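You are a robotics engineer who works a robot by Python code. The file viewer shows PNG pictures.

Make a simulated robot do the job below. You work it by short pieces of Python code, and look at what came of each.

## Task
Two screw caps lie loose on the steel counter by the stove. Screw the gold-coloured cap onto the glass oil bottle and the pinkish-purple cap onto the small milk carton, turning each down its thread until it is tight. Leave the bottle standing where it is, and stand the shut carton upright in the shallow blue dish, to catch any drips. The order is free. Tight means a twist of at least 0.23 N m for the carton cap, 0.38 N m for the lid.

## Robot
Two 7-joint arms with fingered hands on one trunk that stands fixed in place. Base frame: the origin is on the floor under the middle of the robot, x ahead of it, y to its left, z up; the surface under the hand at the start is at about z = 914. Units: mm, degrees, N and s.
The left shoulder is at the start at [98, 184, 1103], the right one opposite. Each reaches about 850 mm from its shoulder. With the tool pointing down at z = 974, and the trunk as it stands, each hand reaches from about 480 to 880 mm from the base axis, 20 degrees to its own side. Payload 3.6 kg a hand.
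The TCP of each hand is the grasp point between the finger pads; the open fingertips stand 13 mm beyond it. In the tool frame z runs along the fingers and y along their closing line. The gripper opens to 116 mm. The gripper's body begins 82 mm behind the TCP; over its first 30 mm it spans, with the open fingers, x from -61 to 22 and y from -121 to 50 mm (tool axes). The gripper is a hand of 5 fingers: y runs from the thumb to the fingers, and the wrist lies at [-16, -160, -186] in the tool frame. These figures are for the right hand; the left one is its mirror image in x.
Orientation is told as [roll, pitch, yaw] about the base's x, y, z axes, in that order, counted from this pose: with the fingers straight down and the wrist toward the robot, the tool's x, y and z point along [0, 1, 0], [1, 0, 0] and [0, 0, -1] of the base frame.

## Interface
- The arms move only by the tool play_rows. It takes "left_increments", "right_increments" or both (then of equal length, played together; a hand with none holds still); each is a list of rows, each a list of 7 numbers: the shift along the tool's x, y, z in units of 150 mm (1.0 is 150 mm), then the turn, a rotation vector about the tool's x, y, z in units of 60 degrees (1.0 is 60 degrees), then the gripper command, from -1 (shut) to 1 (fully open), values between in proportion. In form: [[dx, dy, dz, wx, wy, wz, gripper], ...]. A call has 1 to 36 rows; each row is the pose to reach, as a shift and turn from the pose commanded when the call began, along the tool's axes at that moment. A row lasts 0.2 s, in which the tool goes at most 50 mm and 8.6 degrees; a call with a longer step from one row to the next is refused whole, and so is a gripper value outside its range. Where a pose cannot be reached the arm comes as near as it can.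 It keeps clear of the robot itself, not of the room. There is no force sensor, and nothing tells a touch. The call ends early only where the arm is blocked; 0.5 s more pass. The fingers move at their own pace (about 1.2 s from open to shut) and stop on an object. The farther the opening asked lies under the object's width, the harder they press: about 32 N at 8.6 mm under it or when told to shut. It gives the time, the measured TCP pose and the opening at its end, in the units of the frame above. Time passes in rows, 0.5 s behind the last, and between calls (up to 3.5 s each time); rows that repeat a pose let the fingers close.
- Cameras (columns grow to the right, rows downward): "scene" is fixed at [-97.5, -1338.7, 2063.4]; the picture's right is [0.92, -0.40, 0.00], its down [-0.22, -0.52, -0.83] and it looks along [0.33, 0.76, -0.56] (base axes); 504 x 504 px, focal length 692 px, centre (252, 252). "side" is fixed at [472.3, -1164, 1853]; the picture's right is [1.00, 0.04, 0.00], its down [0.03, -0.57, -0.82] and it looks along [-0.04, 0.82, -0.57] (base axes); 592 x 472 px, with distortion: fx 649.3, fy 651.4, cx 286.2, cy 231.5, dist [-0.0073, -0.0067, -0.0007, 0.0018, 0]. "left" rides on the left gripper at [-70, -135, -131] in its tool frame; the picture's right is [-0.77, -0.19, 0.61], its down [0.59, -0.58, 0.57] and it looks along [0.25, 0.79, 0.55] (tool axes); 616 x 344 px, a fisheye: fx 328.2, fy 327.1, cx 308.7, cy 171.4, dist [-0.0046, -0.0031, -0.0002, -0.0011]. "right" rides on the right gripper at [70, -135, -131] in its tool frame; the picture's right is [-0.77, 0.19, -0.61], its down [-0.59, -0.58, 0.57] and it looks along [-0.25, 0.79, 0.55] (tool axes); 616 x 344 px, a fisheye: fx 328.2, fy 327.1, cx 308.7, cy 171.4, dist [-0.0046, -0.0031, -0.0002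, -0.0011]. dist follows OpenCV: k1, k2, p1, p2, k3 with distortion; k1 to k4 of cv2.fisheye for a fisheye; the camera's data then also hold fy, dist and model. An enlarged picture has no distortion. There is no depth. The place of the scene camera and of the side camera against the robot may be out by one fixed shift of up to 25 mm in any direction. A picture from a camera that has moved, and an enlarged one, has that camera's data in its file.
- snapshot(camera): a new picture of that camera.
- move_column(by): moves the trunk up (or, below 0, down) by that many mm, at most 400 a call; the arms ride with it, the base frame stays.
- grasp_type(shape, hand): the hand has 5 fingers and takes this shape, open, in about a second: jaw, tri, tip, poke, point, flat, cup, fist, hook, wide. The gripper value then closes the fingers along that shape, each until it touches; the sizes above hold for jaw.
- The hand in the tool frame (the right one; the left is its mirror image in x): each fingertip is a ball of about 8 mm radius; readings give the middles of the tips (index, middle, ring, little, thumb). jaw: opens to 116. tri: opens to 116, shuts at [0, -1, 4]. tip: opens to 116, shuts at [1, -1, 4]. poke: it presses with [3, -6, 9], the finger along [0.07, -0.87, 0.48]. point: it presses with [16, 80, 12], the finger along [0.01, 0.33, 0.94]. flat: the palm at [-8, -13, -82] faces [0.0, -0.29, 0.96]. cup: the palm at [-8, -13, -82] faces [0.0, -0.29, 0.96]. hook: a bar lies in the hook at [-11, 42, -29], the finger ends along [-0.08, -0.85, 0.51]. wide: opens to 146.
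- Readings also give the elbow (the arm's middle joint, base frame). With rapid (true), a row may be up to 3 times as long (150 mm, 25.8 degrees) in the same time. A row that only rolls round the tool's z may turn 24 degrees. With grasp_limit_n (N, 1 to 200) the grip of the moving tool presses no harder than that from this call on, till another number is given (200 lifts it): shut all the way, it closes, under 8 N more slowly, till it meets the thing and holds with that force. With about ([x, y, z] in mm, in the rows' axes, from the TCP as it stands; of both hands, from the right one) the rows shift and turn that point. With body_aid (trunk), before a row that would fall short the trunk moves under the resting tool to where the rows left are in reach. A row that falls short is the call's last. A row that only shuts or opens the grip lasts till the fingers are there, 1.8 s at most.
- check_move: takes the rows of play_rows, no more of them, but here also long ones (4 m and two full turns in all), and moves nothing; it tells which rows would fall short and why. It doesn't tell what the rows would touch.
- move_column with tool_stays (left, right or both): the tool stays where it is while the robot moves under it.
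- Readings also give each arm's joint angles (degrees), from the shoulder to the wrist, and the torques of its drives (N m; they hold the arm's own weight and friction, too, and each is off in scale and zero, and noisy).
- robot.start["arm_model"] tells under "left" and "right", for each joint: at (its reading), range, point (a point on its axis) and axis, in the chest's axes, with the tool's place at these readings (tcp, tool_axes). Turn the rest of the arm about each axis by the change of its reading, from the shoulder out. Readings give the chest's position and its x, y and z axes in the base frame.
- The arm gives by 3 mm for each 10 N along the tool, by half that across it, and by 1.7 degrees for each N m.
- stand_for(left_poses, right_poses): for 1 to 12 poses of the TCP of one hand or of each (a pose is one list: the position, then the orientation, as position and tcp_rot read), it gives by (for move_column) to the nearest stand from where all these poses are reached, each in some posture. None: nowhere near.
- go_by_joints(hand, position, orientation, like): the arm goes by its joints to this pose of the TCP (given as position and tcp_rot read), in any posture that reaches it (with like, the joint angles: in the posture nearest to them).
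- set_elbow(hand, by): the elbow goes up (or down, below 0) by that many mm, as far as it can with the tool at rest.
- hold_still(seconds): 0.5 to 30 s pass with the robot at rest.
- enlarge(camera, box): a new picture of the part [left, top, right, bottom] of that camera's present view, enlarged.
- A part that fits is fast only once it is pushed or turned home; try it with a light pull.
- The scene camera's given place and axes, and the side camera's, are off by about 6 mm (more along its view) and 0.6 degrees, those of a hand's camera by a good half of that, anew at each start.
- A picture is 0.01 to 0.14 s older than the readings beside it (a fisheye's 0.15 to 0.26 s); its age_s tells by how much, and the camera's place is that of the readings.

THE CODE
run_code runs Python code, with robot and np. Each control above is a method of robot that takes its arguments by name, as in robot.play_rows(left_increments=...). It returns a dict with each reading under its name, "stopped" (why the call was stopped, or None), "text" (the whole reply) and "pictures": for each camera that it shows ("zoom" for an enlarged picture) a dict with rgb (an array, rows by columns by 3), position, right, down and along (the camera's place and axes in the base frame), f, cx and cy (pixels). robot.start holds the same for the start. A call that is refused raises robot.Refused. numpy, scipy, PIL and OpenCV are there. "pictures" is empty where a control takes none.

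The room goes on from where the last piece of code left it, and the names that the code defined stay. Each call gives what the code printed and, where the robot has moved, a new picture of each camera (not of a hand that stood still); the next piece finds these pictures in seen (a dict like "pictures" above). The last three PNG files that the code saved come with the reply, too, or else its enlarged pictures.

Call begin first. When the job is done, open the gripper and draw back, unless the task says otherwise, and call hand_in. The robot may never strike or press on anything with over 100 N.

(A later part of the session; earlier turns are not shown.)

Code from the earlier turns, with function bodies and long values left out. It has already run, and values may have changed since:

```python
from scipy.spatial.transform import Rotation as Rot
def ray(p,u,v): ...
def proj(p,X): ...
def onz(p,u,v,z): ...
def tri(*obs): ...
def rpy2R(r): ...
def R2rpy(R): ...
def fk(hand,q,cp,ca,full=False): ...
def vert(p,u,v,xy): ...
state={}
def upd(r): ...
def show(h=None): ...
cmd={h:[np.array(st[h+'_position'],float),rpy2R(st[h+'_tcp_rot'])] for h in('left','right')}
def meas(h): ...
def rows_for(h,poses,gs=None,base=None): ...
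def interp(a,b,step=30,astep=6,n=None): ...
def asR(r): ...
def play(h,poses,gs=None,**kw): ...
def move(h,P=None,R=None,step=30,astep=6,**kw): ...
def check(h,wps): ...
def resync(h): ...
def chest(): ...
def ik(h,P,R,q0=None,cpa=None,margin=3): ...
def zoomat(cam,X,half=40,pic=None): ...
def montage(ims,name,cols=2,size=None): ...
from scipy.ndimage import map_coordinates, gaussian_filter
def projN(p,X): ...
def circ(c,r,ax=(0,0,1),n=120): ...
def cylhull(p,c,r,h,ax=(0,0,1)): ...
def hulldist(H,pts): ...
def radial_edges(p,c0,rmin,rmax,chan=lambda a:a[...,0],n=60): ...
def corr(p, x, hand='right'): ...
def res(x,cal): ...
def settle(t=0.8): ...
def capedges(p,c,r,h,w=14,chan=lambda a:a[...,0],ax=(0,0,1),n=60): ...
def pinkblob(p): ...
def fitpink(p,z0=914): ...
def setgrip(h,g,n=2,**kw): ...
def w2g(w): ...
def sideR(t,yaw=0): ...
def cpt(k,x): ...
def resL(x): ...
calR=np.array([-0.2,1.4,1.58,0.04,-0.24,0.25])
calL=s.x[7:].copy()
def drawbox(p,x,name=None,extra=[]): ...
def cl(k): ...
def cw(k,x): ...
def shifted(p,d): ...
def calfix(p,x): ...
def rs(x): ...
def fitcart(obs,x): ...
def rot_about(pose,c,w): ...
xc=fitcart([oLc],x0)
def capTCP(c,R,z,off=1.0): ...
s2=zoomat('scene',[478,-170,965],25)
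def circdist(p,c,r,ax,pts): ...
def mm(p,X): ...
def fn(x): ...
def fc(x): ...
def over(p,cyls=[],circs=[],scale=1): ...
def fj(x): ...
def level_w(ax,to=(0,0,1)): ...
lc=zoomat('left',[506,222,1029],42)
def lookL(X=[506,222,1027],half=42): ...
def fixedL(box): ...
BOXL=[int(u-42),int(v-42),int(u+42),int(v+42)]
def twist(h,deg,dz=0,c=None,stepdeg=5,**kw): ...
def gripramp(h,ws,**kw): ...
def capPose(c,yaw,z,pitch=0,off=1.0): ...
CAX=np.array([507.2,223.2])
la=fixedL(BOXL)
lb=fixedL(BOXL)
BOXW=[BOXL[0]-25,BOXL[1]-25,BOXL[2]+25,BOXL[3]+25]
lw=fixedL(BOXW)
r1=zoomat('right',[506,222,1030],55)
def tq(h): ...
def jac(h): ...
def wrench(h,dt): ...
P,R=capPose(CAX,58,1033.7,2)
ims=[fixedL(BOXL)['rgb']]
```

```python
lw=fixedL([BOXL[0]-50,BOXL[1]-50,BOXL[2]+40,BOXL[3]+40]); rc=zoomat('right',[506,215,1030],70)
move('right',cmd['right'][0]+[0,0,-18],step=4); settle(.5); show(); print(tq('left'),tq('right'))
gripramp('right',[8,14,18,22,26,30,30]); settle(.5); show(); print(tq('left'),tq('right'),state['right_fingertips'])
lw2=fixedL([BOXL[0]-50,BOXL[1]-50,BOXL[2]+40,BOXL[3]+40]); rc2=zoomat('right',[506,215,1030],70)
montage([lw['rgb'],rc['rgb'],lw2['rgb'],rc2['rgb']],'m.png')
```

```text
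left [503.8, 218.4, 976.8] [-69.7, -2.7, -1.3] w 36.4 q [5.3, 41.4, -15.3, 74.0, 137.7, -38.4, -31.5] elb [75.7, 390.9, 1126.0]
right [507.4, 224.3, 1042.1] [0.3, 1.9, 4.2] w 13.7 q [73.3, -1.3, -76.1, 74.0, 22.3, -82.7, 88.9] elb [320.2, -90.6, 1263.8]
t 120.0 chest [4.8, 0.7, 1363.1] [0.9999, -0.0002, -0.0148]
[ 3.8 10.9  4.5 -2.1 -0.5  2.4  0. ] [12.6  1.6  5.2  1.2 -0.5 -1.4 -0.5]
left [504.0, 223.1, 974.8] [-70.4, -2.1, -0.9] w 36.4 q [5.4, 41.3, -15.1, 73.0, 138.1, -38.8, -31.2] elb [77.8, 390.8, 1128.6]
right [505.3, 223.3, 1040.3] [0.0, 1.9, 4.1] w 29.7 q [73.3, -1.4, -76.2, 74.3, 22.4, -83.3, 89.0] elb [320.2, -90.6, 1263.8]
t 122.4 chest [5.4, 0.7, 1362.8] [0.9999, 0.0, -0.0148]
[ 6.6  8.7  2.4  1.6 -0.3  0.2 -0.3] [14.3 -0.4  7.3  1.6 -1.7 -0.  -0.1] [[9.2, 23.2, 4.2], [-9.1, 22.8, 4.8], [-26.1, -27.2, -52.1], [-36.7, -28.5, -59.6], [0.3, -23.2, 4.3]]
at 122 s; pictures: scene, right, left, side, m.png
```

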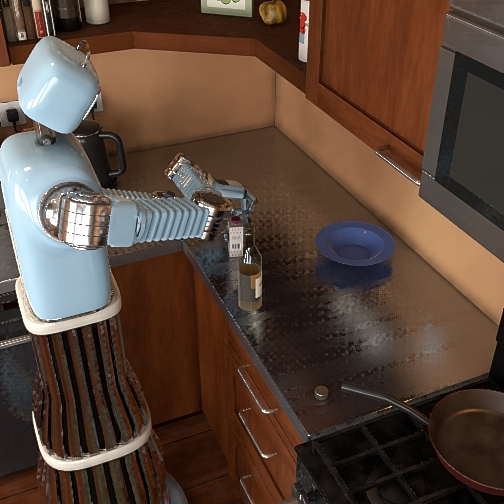

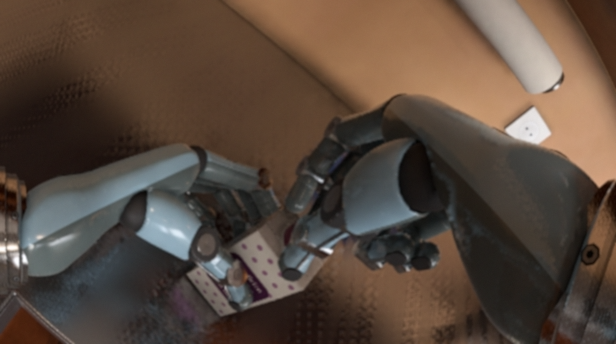

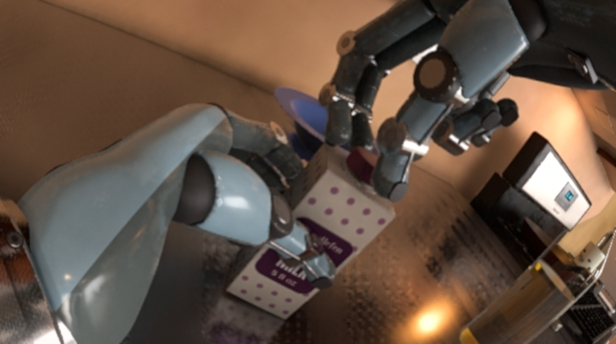

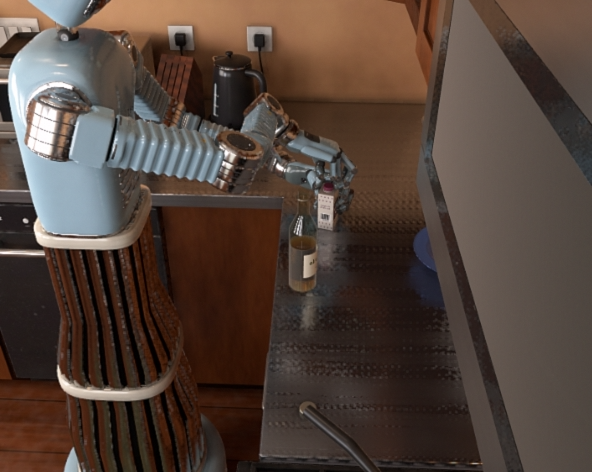

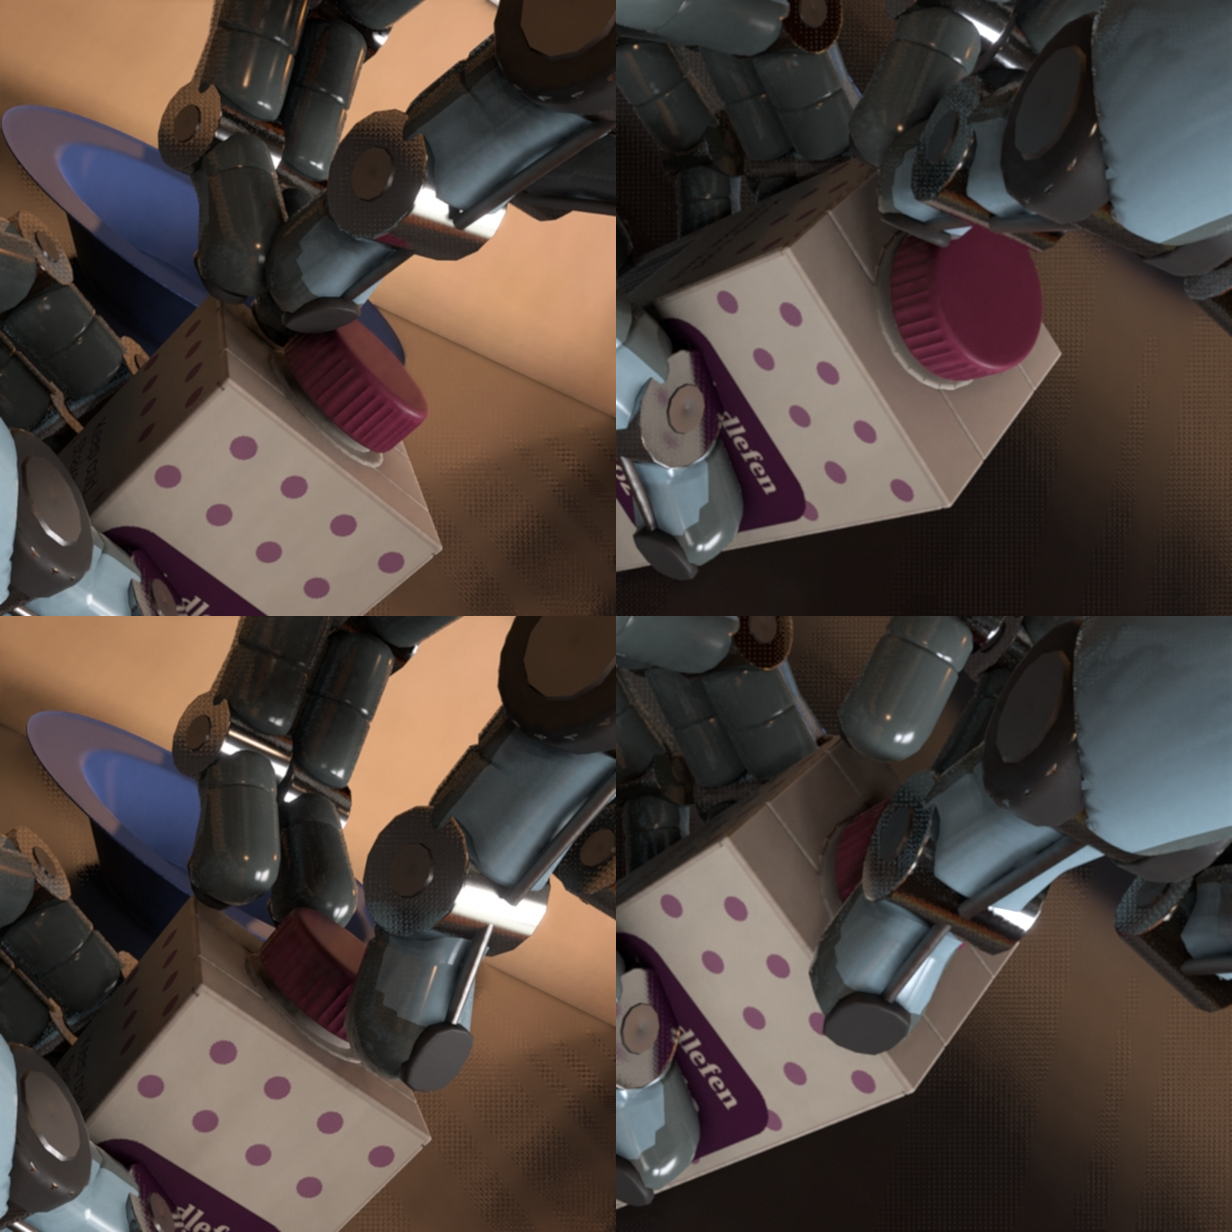

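```python
setgrip('right',w2g(38)); move('right',cmd['right'][0]+[0,0,12],step=4); move('right',cmd['right'][0]+[0,0,38],[0,0,25],step=10); settle(); show(); print(tq('left'),state['left_fingertips'])
lc=zoomat('left',[506,222,985],105); rc=zoomat('right',[506,215,990],70); sc=zoomat('side',[516,222,1000],45); l1=fixedL(BOXL)
montage([lc['rgb'],rc['rgb'],sc['rgb'],l1['rgb']],'m.png')
```

```text
left [503.9, 223.1, 974.8] [-70.2, -2.1, -0.8] w 36.4 q [5.3, 41.4, -15.1, 73.2, 138.1, -38.7, -31.1] elb [79.1, 392.5, 1126.5]
right [504.7, 222.8, 1091.1] [0.1, 0.0, 25.1] w 36.8 q [76.2, 11.0, -74.5, 88.5, 28.7, -71.3, 74.0] elb [344.4, -148.4, 1289.7]
t 126.3 chest [5.5, 0.3, 1362.4] [0.9999, 0.0, -0.0149]
[ 6.7  8.2  2.6  1.6 -0.3  0.1 -0.3] [[-8.9, 27.5, 6.0], [9.1, 29.7, 5.1], [28.5, 33.3, 0.1], [43.9, 23.1, -16.6], [-0.1, -24.0, 4.0]]
at 126 s; pictures: scene, right, side, m.png
```

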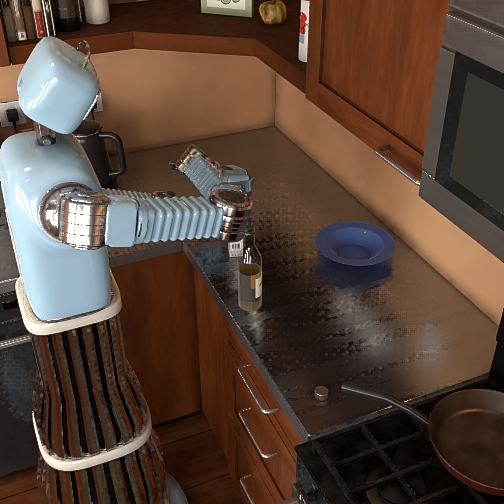

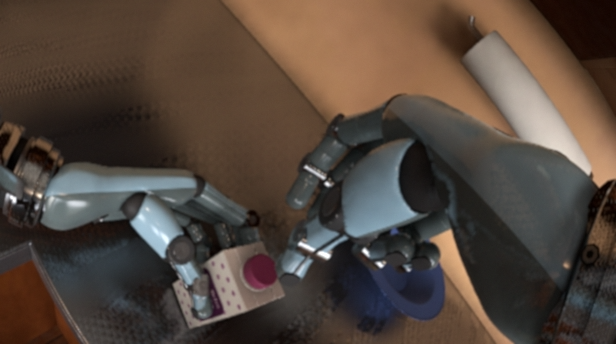

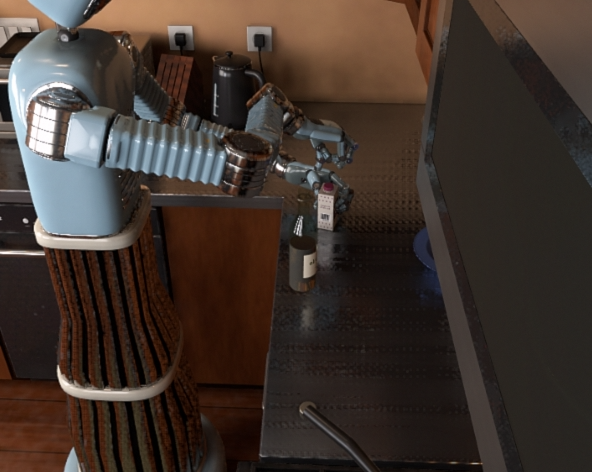

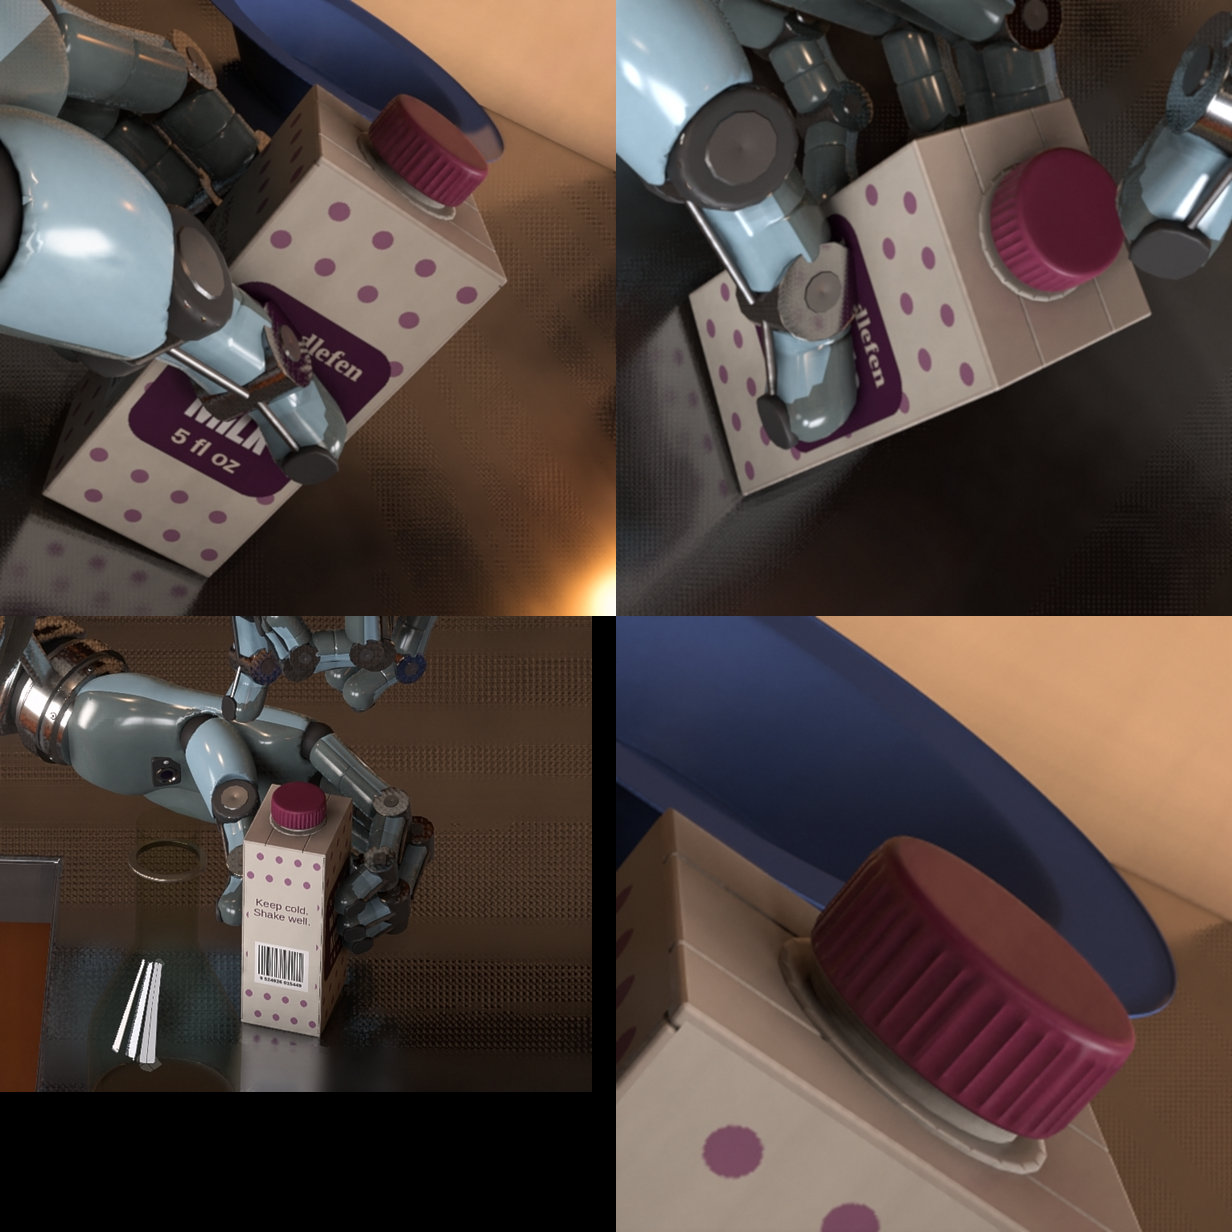

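```python
oLc=(corr(lc,calL,'left'),dict(D=(317,85),A=(320,157),B=(507,280),A0=(43,495),B0=(207,577)))
oRc=(corr(rc,calR,'right'),dict(A=(915-616,140),B=(998-616,390),C=(1151-616,314),D=(1069-616,98),A0=(690-616,294),B0=(743-616,495)))
xa=fitcart([oLc],xc); xb=fitcart([oRc],xc); xc2=fitcart([oLc,oRc],xc)
ax=Rot.from_euler('xyz',(xa[3:6]+xb[3:6])/2,degrees=True).apply([0,0,1]); w=level_w(ax); print(w)
piv=(cw('B0',xc2)+cw('C0',xc2))/2; print(piv)
P,R=rot_about(cmd['left'],piv,w); print(P,R2rpy(R))
move('left',P+[0,0,0.5],R,step=2,astep=1.5); settle(); show('left'); print(tq('left'))
lc=zoomat('left',[506,222,985],105); rc=zoomat('right',[506,222,990],70)
montage([lc['rgb'],rc['rgb']],'m.png')
```

```text
pose [507.37, 226.96, 914.36, 4.87, 0.5, -16.53] rms 0.22317196747457252 neck [ 505.5  217.3 1029.4]
pose [511.58, 226.57, 914.05, 4.96, 0.42, -16.5] rms 0.32306996696818086 neck [ 509.6  216.8 1029.1]
pose [510.3, 226.5, 913.68, 5.05, 0.81, -16.08] rms 1.3594434501624717 neck [ 509.1  216.3 1028.7]
[-4.8  1.   0. ]
[503.9 204.3 911.6]
[504.3 227.6 971. ] [-74.8  -0.8  -0.7]
left [504.7, 228.9, 974.5] [-75.1, -1.1, -0.7] w 36.4 q [6.5, 39.4, -13.6, 68.1, 140.5, -43.7, -31.4] elb [83.3, 386.4, 1123.4]
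t 128.4 chest [5.6, 0.5, 1362.4] [0.9999, 0.0, -0.0151]
[ 7.6  8.1  2.6  2.  -0.1 -0.1 -0.2]
at 128 s; pictures: scene, left, side, m.png
```

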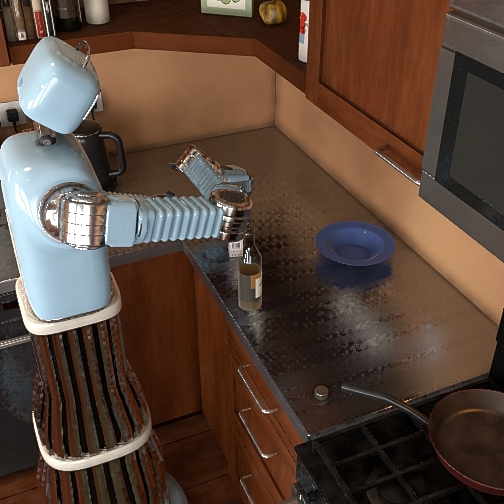

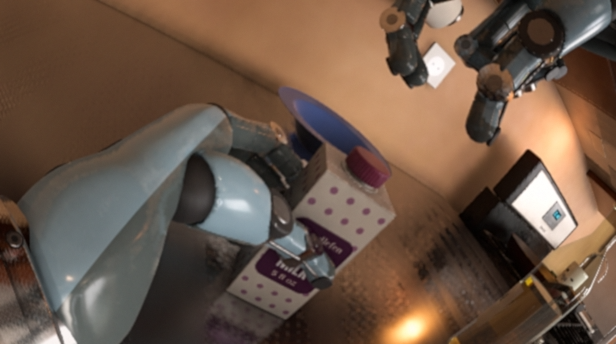

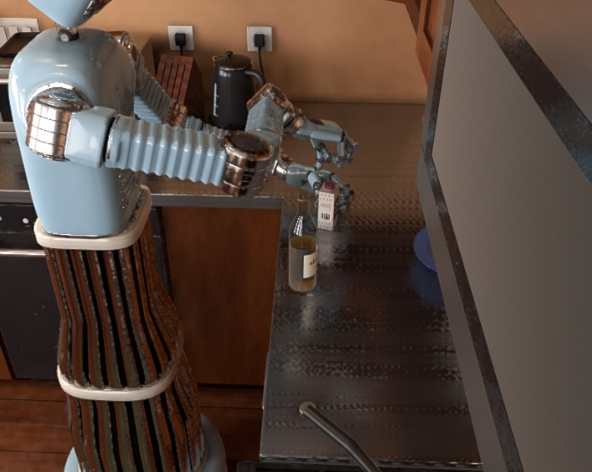

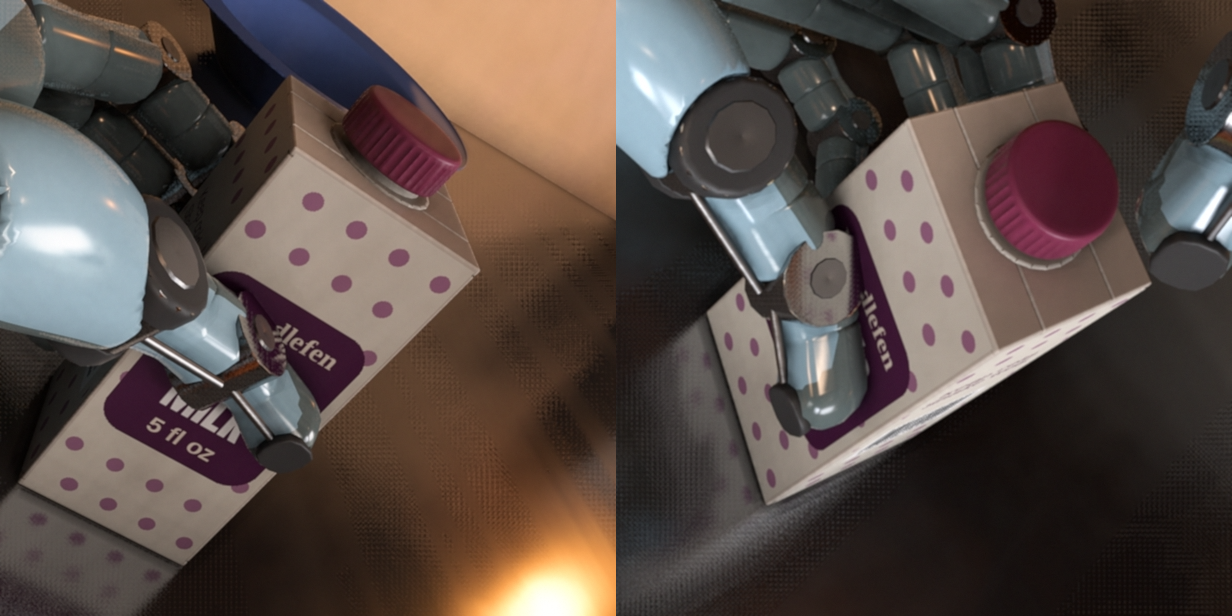

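```python
oLc=(corr(lc,calL,'left'),dict(D=(290,74),A=(293,147),B=(481,269),A0=(19,483),B0=(183,565)))
oRc=(corr(rc,calR,'right'),dict(A=(910-616,118),B=(997-616,349),C=(1149-616,286),D=(1062-616,82),A0=(706-616,315),B0=(767-616,502)))
xa=fitcart([oLc],xc); xb=fitcart([oRc],xc)
setgrip('left',-1,2,grasp_limit_n=28)
nl=cw('N',xa); nr=cw('N',xb); CAX=(nl[:2]+[1.2,1.4]+nr[:2]+[-2.3,.9])/2; print(CAX)
u,v=proj(seen['left'],nl+[0,0,-1]); BOXL=[int(u-42),int(v-42),int(u+42),int(v+42)]
P,R=capPose(CAX,58,1055,1); move('right',P,R,step=12)
P,R=capPose(CAX,58,1036.5,1); move('right',P,R,step=4); settle(.5); la=fixedL([BOXL[0]-20,BOXL[1]-20,BOXL[2]+20,BOXL[3]+20])
gripramp('right',[30,25,21,18,15,12,9,6,0,0],grasp_limit_n=10); settle(.5); show('right'); print(state['right_fingertips'],tq('right'),tq('left')); lb=fixedL(BOXL)
montage([la['rgb'],lb['rgb']],'m.png')
```

```text
pose [506.54, 226.99, 913.52, -0.3, 0.01, -16.53] rms 0.18829838685004308 neck [ 506.7  227.6 1029. ]
pose [512.14, 226.59, 910.11, -0.11, 0.55, -16.81] rms 0.5363703398804651 neck [ 513.3  226.5 1025.6]
[509.4 228.2]
right [508.3, 226.1, 1036.9] [0.1, 0.8, 58.1] w 24.0 q [75.5, 17.0, -82.1, 78.0, 53.2, -34.4, 33.0] elb [349.0, -179.0, 1293.0]
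t 136.0 chest [5.5, -0.0, 1362.8] [0.9999, 0.0001, -0.0146]
[[9.4, 18.3, 4.8], [-9.2, 18.7, 4.6], [-26.6, -24.9, -64.5], [-37.4, -27.8, -71.5], [-0.1, -16.0, 2.3]] [16.4  2.4  9.2  0.6 -0.6  1.1 -0.1] [ 7.1  7.9  2.3  2.2 -0.1 -0.1 -0.3]
at 136 s; pictures: scene, right, side, m.png
```

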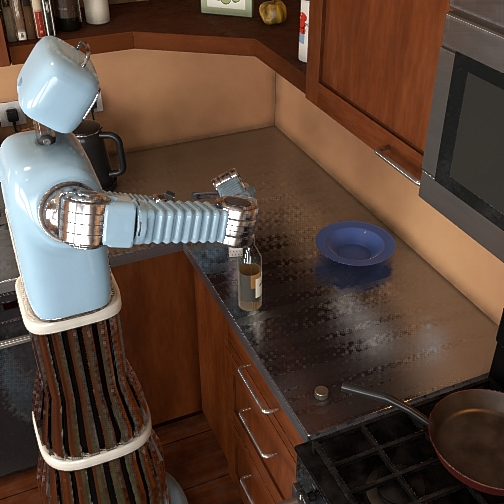

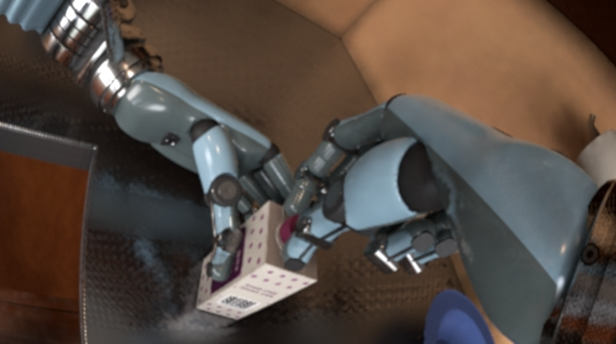

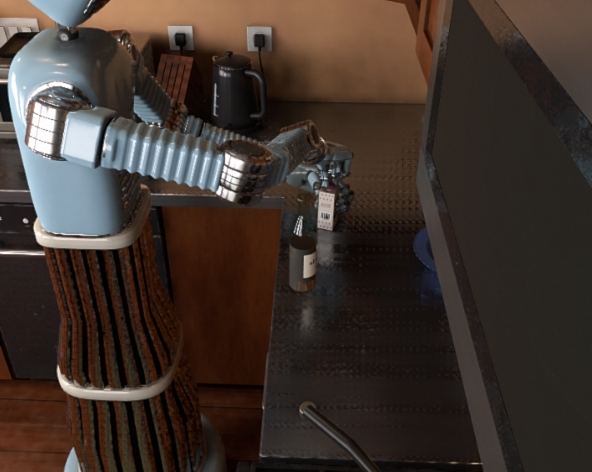

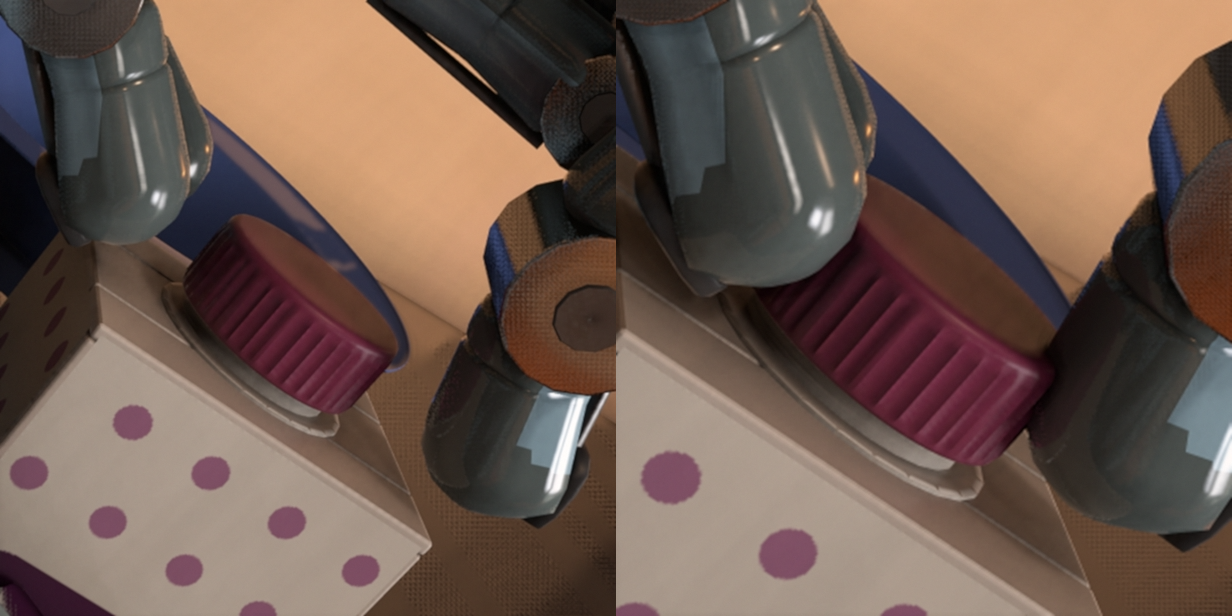

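```python
def tips(h='right'):
    f=np.array(state[h+'_fingertips']); return f[[0,1,4]]
def stroke(total,c,step=18,dzdeg=-0.005,pics=None,box=None,tol=3.0):
    t0=tips(); L0=np.array(state['left_position']); done=0
    while done<total-1e-6:
        d=min(step,total-done); twist('right',-d,dzdeg*d,c=np.r_[c[:2],1000]); done+=d; settle(.5)
        t=tips(); P,R=meas('right'); lag=np.degrees(Rot.from_matrix(R@cmd['right'][1].T).as_rotvec())
        print(done,'w',state['right_width'],'tips',t[:,1],t[:,0],'dP',P-cmd['right'][0],'lag',lag,'tR',tq('right'),'tL',tq('left'))
        if pics is not None: pics.append(fixedL(box or BOXL)['rgb'])
        if np.abs(t-t0).max()>tol or np.linalg.norm(np.array(state['left_position'])-L0)>3.5: print('abort: grip changed'); return done,False
    return done,True
CAX=(cmd['right'][0]+cmd['right'][1]@[0,2.3,4.5])[:2]; print(CAX)
ims=[lb['rgb']]
stroke(54,CAX,pics=ims); montage(ims,'m.png')
```

```text
[510.1 229.3]
18 w 16.2 tips [ 16.7  17.8 -16.6] [10.  -9.1  1. ] dP [ 0.2 -1.1  0.5] lag [0.2 0.1 0.1] tR [15.7  1.4  9.2  1.2 -1.3  0.9 -0.1] tL [ 7.5  8.   2.4  2.1 -0.1  0.  -0.3]
36 w 16.2 tips [ 16.7  18.8 -16.6] [10.  -8.4  1. ] dP [ 0.6 -0.4  1.1] lag [ 0.2  0.3 -0.1] tR [14.4  0.6  7.6  2.  -1.3  0.2 -0.1] tL [ 7.7  7.8  2.9  1.8 -0.   0.3 -0.3]
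54 w 16.2 tips [ 16.7  19.  -15.5] [ 10.  -10.8   0.9] dP [-0.8 -1.1 -0.1] lag [ 0.3  0.  -0. ] tR [13.1 -1.6  7.   1.9 -1.1  0.3 -0.1] tL [ 8.1  7.4  3.   1.9  0.1  0.1 -0.2]
at 141 s; pictures: scene, right, side, m.png
```

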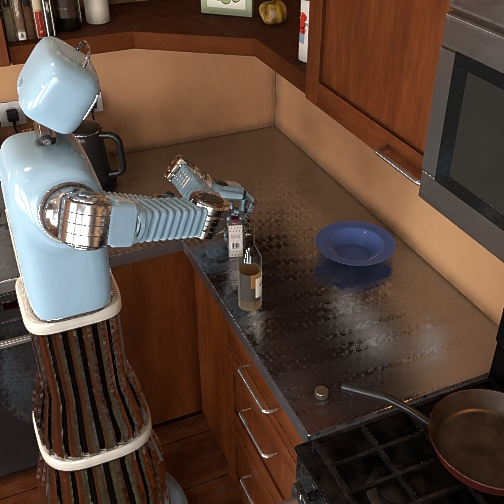

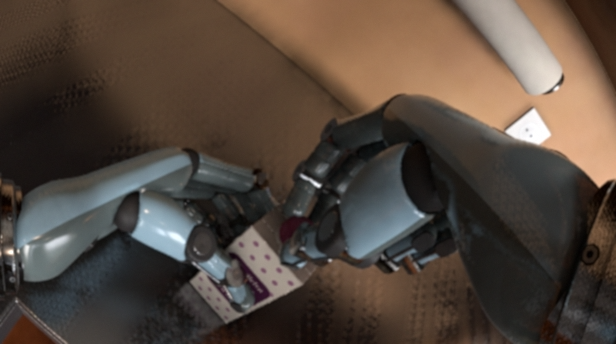

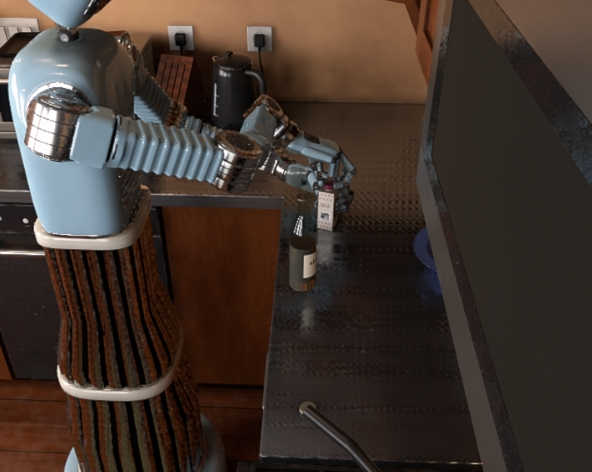

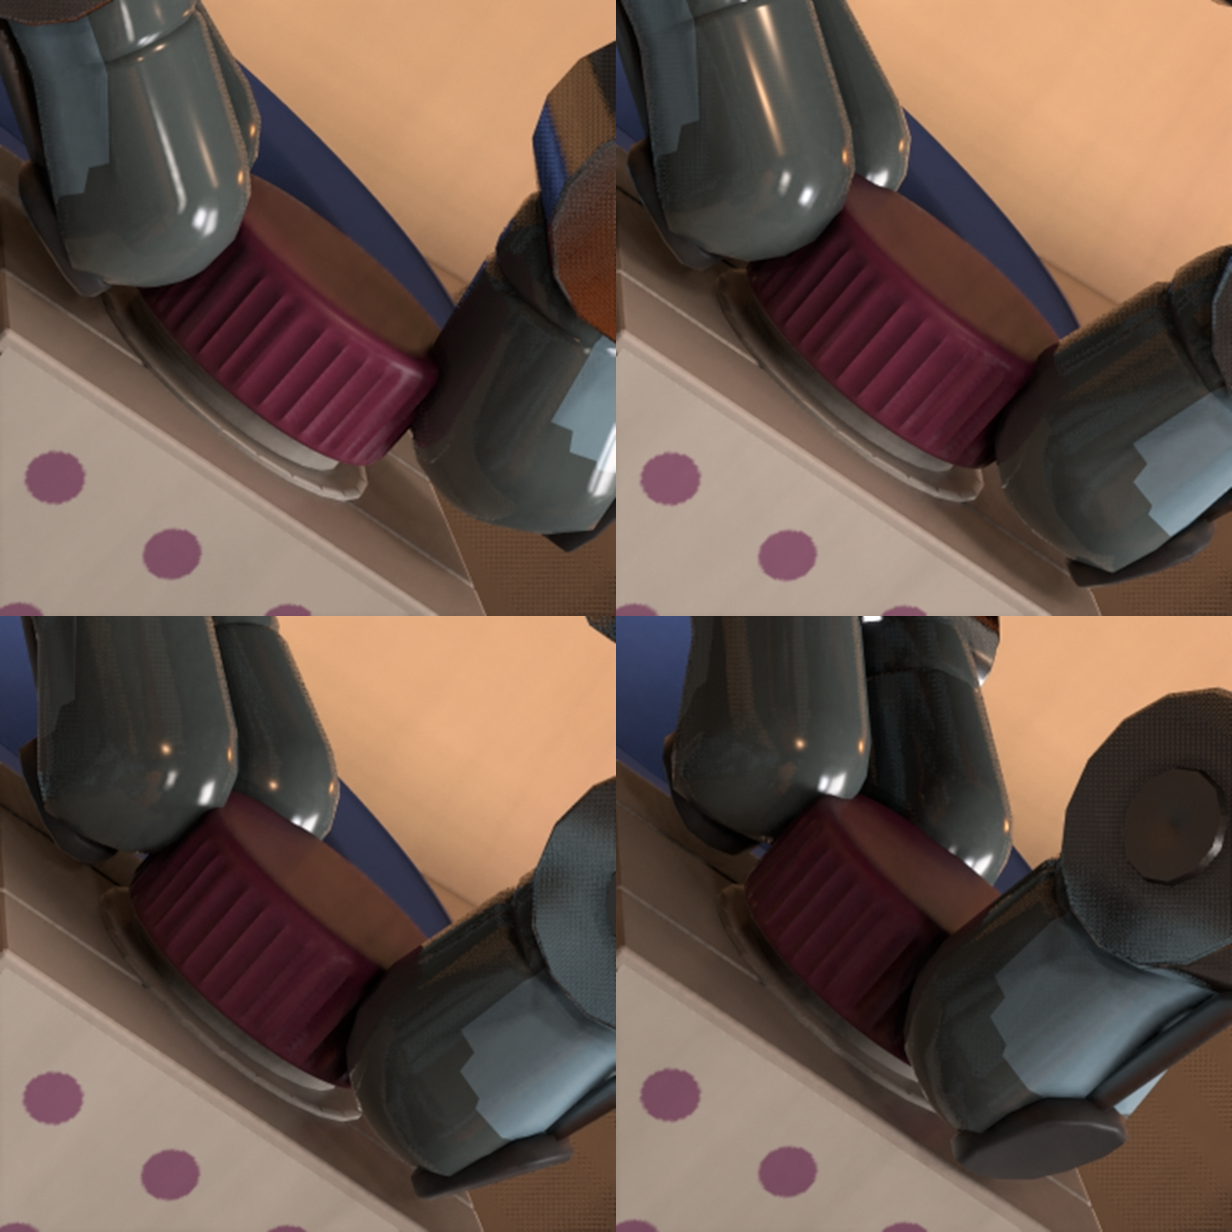

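```python
def release(w=36): gripramp('right',[14,18,24,30,w,w])
def regrip(yaw,z,c,pitch=1,F=10,off=2.3,pre=None):
    P,R=capPose(c,yaw,z+2,pitch,off); P0,R0_=cmd['right']
    move('right',P0+[0,0,2],step=3)
    move('right',P,R,step=5,astep=6); move('right',P-[0,0,2],R); settle(.5)
    pic=pre() if pre else None
    gripramp('right',[30,25,21,18,15,12,9,6,0,0],grasp_limit_n=F); settle(.5)
    t=tips(); print('regrip tips',t[:,1],t[:,0],t[:,2],'w',state['right_width'],'z',state['right_position'][2])
    ok=abs(t[0,1]-t[1,1])<3 and 30<(t[0,1]+t[1,1])/2-t[2,1]<40 and t[:2,1].max()<21.5
    return ok,pic
def gapL(p):
    a=p['rgb'].astype(float); red=gaussian_filter(a[...,0]/(a[...,1]+5),1.0)
    m=red>1.35; from scipy import ndimage as ni
    lab,n=ni.label(m); k=lab[477,55] or lab[470,60]; v,u=np.nonzero(lab==k); dot=np.array([u.mean(),v.mean()])
    d=np.array([-0.63,0.777]); out=[]
    for s0 in[(230,345),(255,365),(280,385),(305,400)]:
        tt=np.arange(0,110,.25); uu=s0[0]+tt*d[0]; vv=s0[1]+tt*d[1]; pr=map_coordinates(red,[vv,uu],order=1)
        j=np.argmin(np.gradient(pr)); out.append((dot-[uu[j],vv[j]])@d)
    return np.round(np.mean(out)/13.6,2)
print('gap before',gapL(lb))
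opens=[];ims=[]
for k in range(2):
    release(); ok,pic=regrip(60,1036.2,CAX,pre=lambda:fixedL(BOXL)); opens.append(pic); print('gap',gapL(pic))
    if not ok: break
    d,ok=stroke(57,CAX,step=19,pics=ims,dzdeg=-0.003)
    if not ok: break
montage([o['rgb'] for o in opens]+[ims[-1]],'m.png')
```

```text
gap before 13.05
regrip tips [ 15.2  17.9 -16.9] [ 9.7 -9.7 -0.3] [5.1 4.6 3.7] w 15.2 z 1036.7
gap 12.42
19 w 15.9 tips [ 14.8  17.9 -17.2] [10.  -9.7  0.1] dP [-0.9 -1.1  0.6] lag [ 0.2 -0.1 -0.1] tR [17.1  2.6 10.3  1.5 -1.3  0.8 -0.1] tL [ 7.3  8.   3.4  1.5  0.1  0.5 -0.3]
38 w 16.2 tips [ 15.6  16.8 -17.2] [  9.2 -10.1   0.1] dP [-0.3 -0.1  0.2] lag [-0.   0.3  0.4] tR [16.2 -0.2  9.4  2.4 -1.7  0.4 -0. ] tL [ 8.1  7.9  3.4  1.5  0.1  0.7 -0.2]
57 w 16.1 tips [ 15.4  18.3 -17.2] [ 9.2 -9.7  0.1] dP [ 0.1 -0.1 -0.2] lag [-0.   0.1  0. ] tR [16.2 -1.5  8.   2.8 -1.9  0.1  0. ] tL [ 8.8  7.5  3.1  1.7  0.1  0.8 -0.2]
regrip tips [ 16.2  17.6 -17.4] [10.9 -9.2 -0.5] [3.6 4.1 3.8] w 16.3 z 1037.4
gap 11.99
19 w 16.0 tips [ 16.2  17.6 -17.4] [10.9 -9.2 -0.5] dP [ 1.5 -1.4  1.5] lag [ 0.4 -0.2 -0.2] tR [15.8  1.4  9.7  1.2 -1.1  0.8  0. ] tL [ 7.1  7.9  2.8  2.  -0.1  0.1 -0.2]
38 w 16.4 tips [ 16.2  17.6 -16.2] [10.9 -9.2  1.1] dP [ 0.  -1.4  0.3] lag [0.3 0.  0.2] tR [15.5 -0.5  9.2  1.7 -1.5  0.7  0. ] tL [ 7.8  7.3  2.7  1.9 -0.   0.1 -0.2]
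57 w 16.4 tips [ 16.2  18.  -16.2] [10.9 -9.4  1.1] dP [-0.1 -1.9  0.1] lag [ 0.1 -0.2 -0.2] tR [15.2 -0.6  7.8  1.4 -1.7  0.4 -0.1] tL [ 7.8  8.2  2.5  2.   0.   0.2 -0.2]
at 172 s; pictures: scene, left, side, m.png
```

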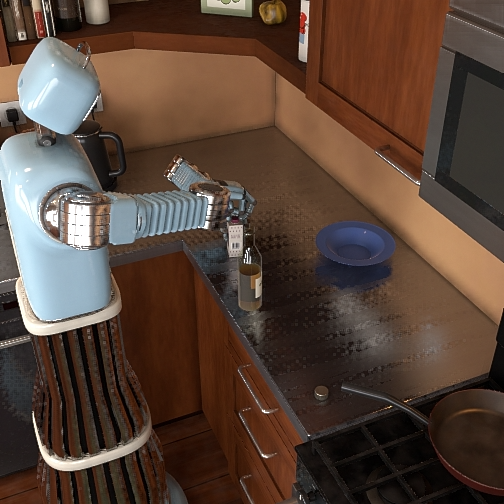

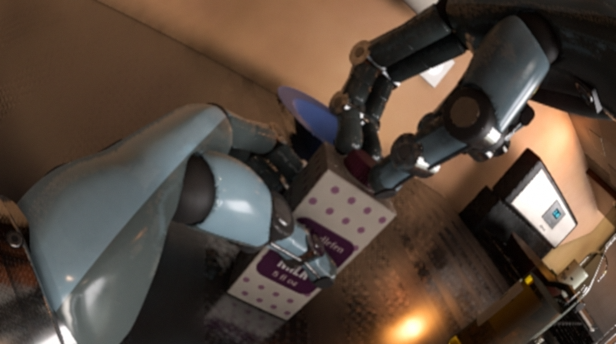

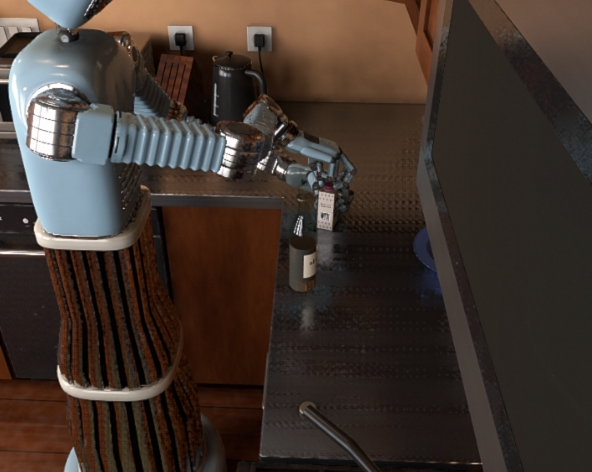

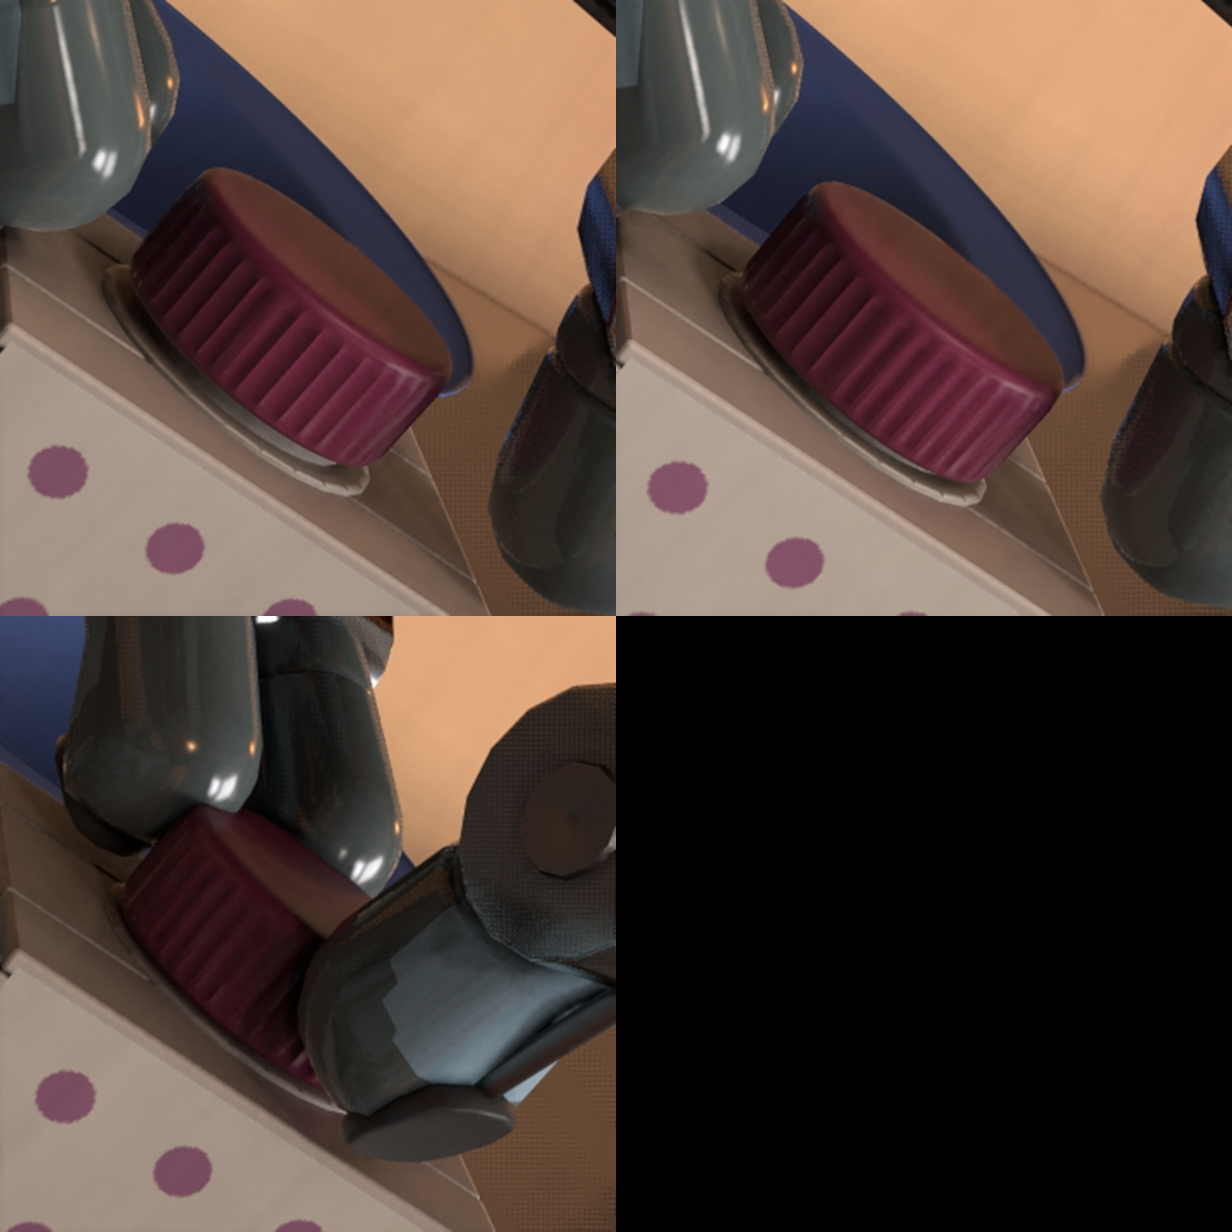

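```python
release(); ok,pic=regrip(60,1035.8,CAX,F=16,off=2.0,pre=lambda:fixedL(BOXL)); opens.append(pic); print('gap',gapL(pic),ok)
ims=[pic['rgb']]
if ok:
    ims.append(fixedL(BOXL)['rgb']); print(tq('right'),tq('left'))
    d,ok=stroke(49,CAX,step=7,pics=ims,dzdeg=-0.003)
montage(ims,'m.png',cols=3,size=410)
```

```text
regrip tips [ 14.1  17.9 -15.9] [10.5 -9.9 -0.2] [3.  5.1 4.6] w 13.0 z 1037.1
gap 11.14 False
at 183 s; pictures: scene, right, side, m.png
```

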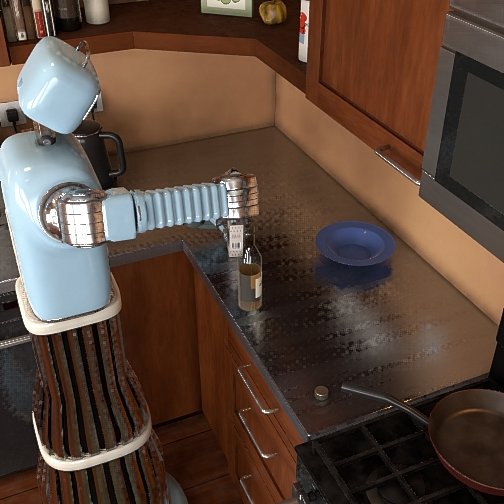

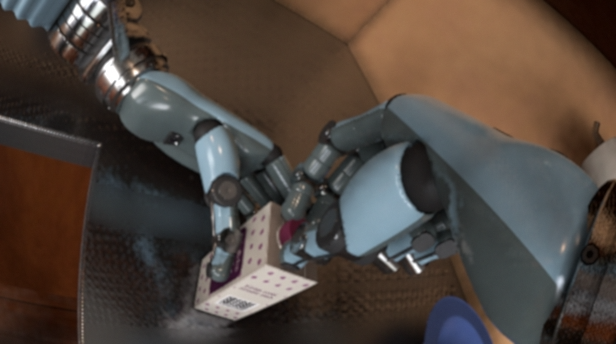

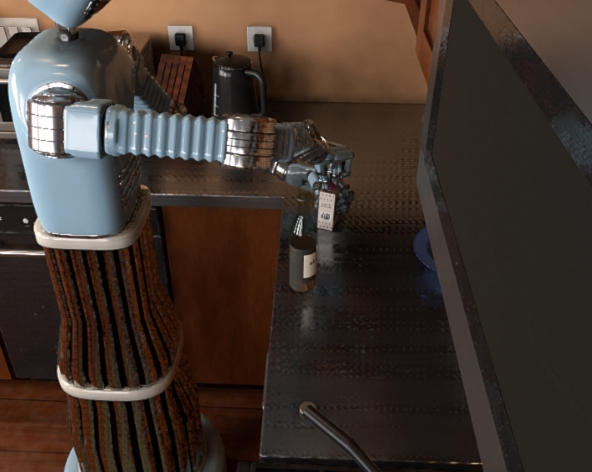

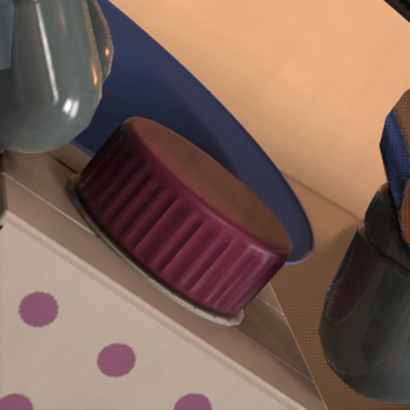

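```python
ims=[fixedL(BOXL)['rgb']]
gripramp('right',[14,18,22,26,26]); 
CAX=np.array([511.5,228.3])
P,R=capPose(CAX,60,1036.5,1,2.0); move('right',P,R); settle(.5); print(tips(),tq('right'),state['right_position']); ims.append(fixedL(BOXL)['rgb'])
gripramp('right',[23,23,23]); 
for z in(1035,1034,1033):
    P,R=capPose(CAX,60,z,1,2.0); move('right',P,R); settle(.5); print(z,tips()[:,1],tq('right'),state['right_position'])
ims.append(fixedL(BOXL)['rgb'])
montage(ims,'m.png')
```

```text
[[ 10.   20.3   4.2]
 [ -9.7  21.2   4.3]
 [  0.  -21.3   3. ]] [15.9  4.5  8.4 -1.2 -0.5  0.7 -0.1] [510.4, 225.3, 1038.0]
1035 [ 18.6  19.9 -19.9] [15.9  5.4  7.8 -1.1 -0.4  0.5 -0.2] [510.2, 225.1, 1036.6]
1034 [ 18.1  19.9 -20.5] [14.2  4.7  7.3 -0.5 -0.2  0.6 -0.2] [510.3, 225.5, 1036.6]
1033 [ 18.7  19.9 -20.5] [14.1  3.9  6.9 -0.8 -0.3  0.5 -0.1] [509.6, 225.7, 1035.9]
at 190 s; pictures: scene, right, side, m.png
```

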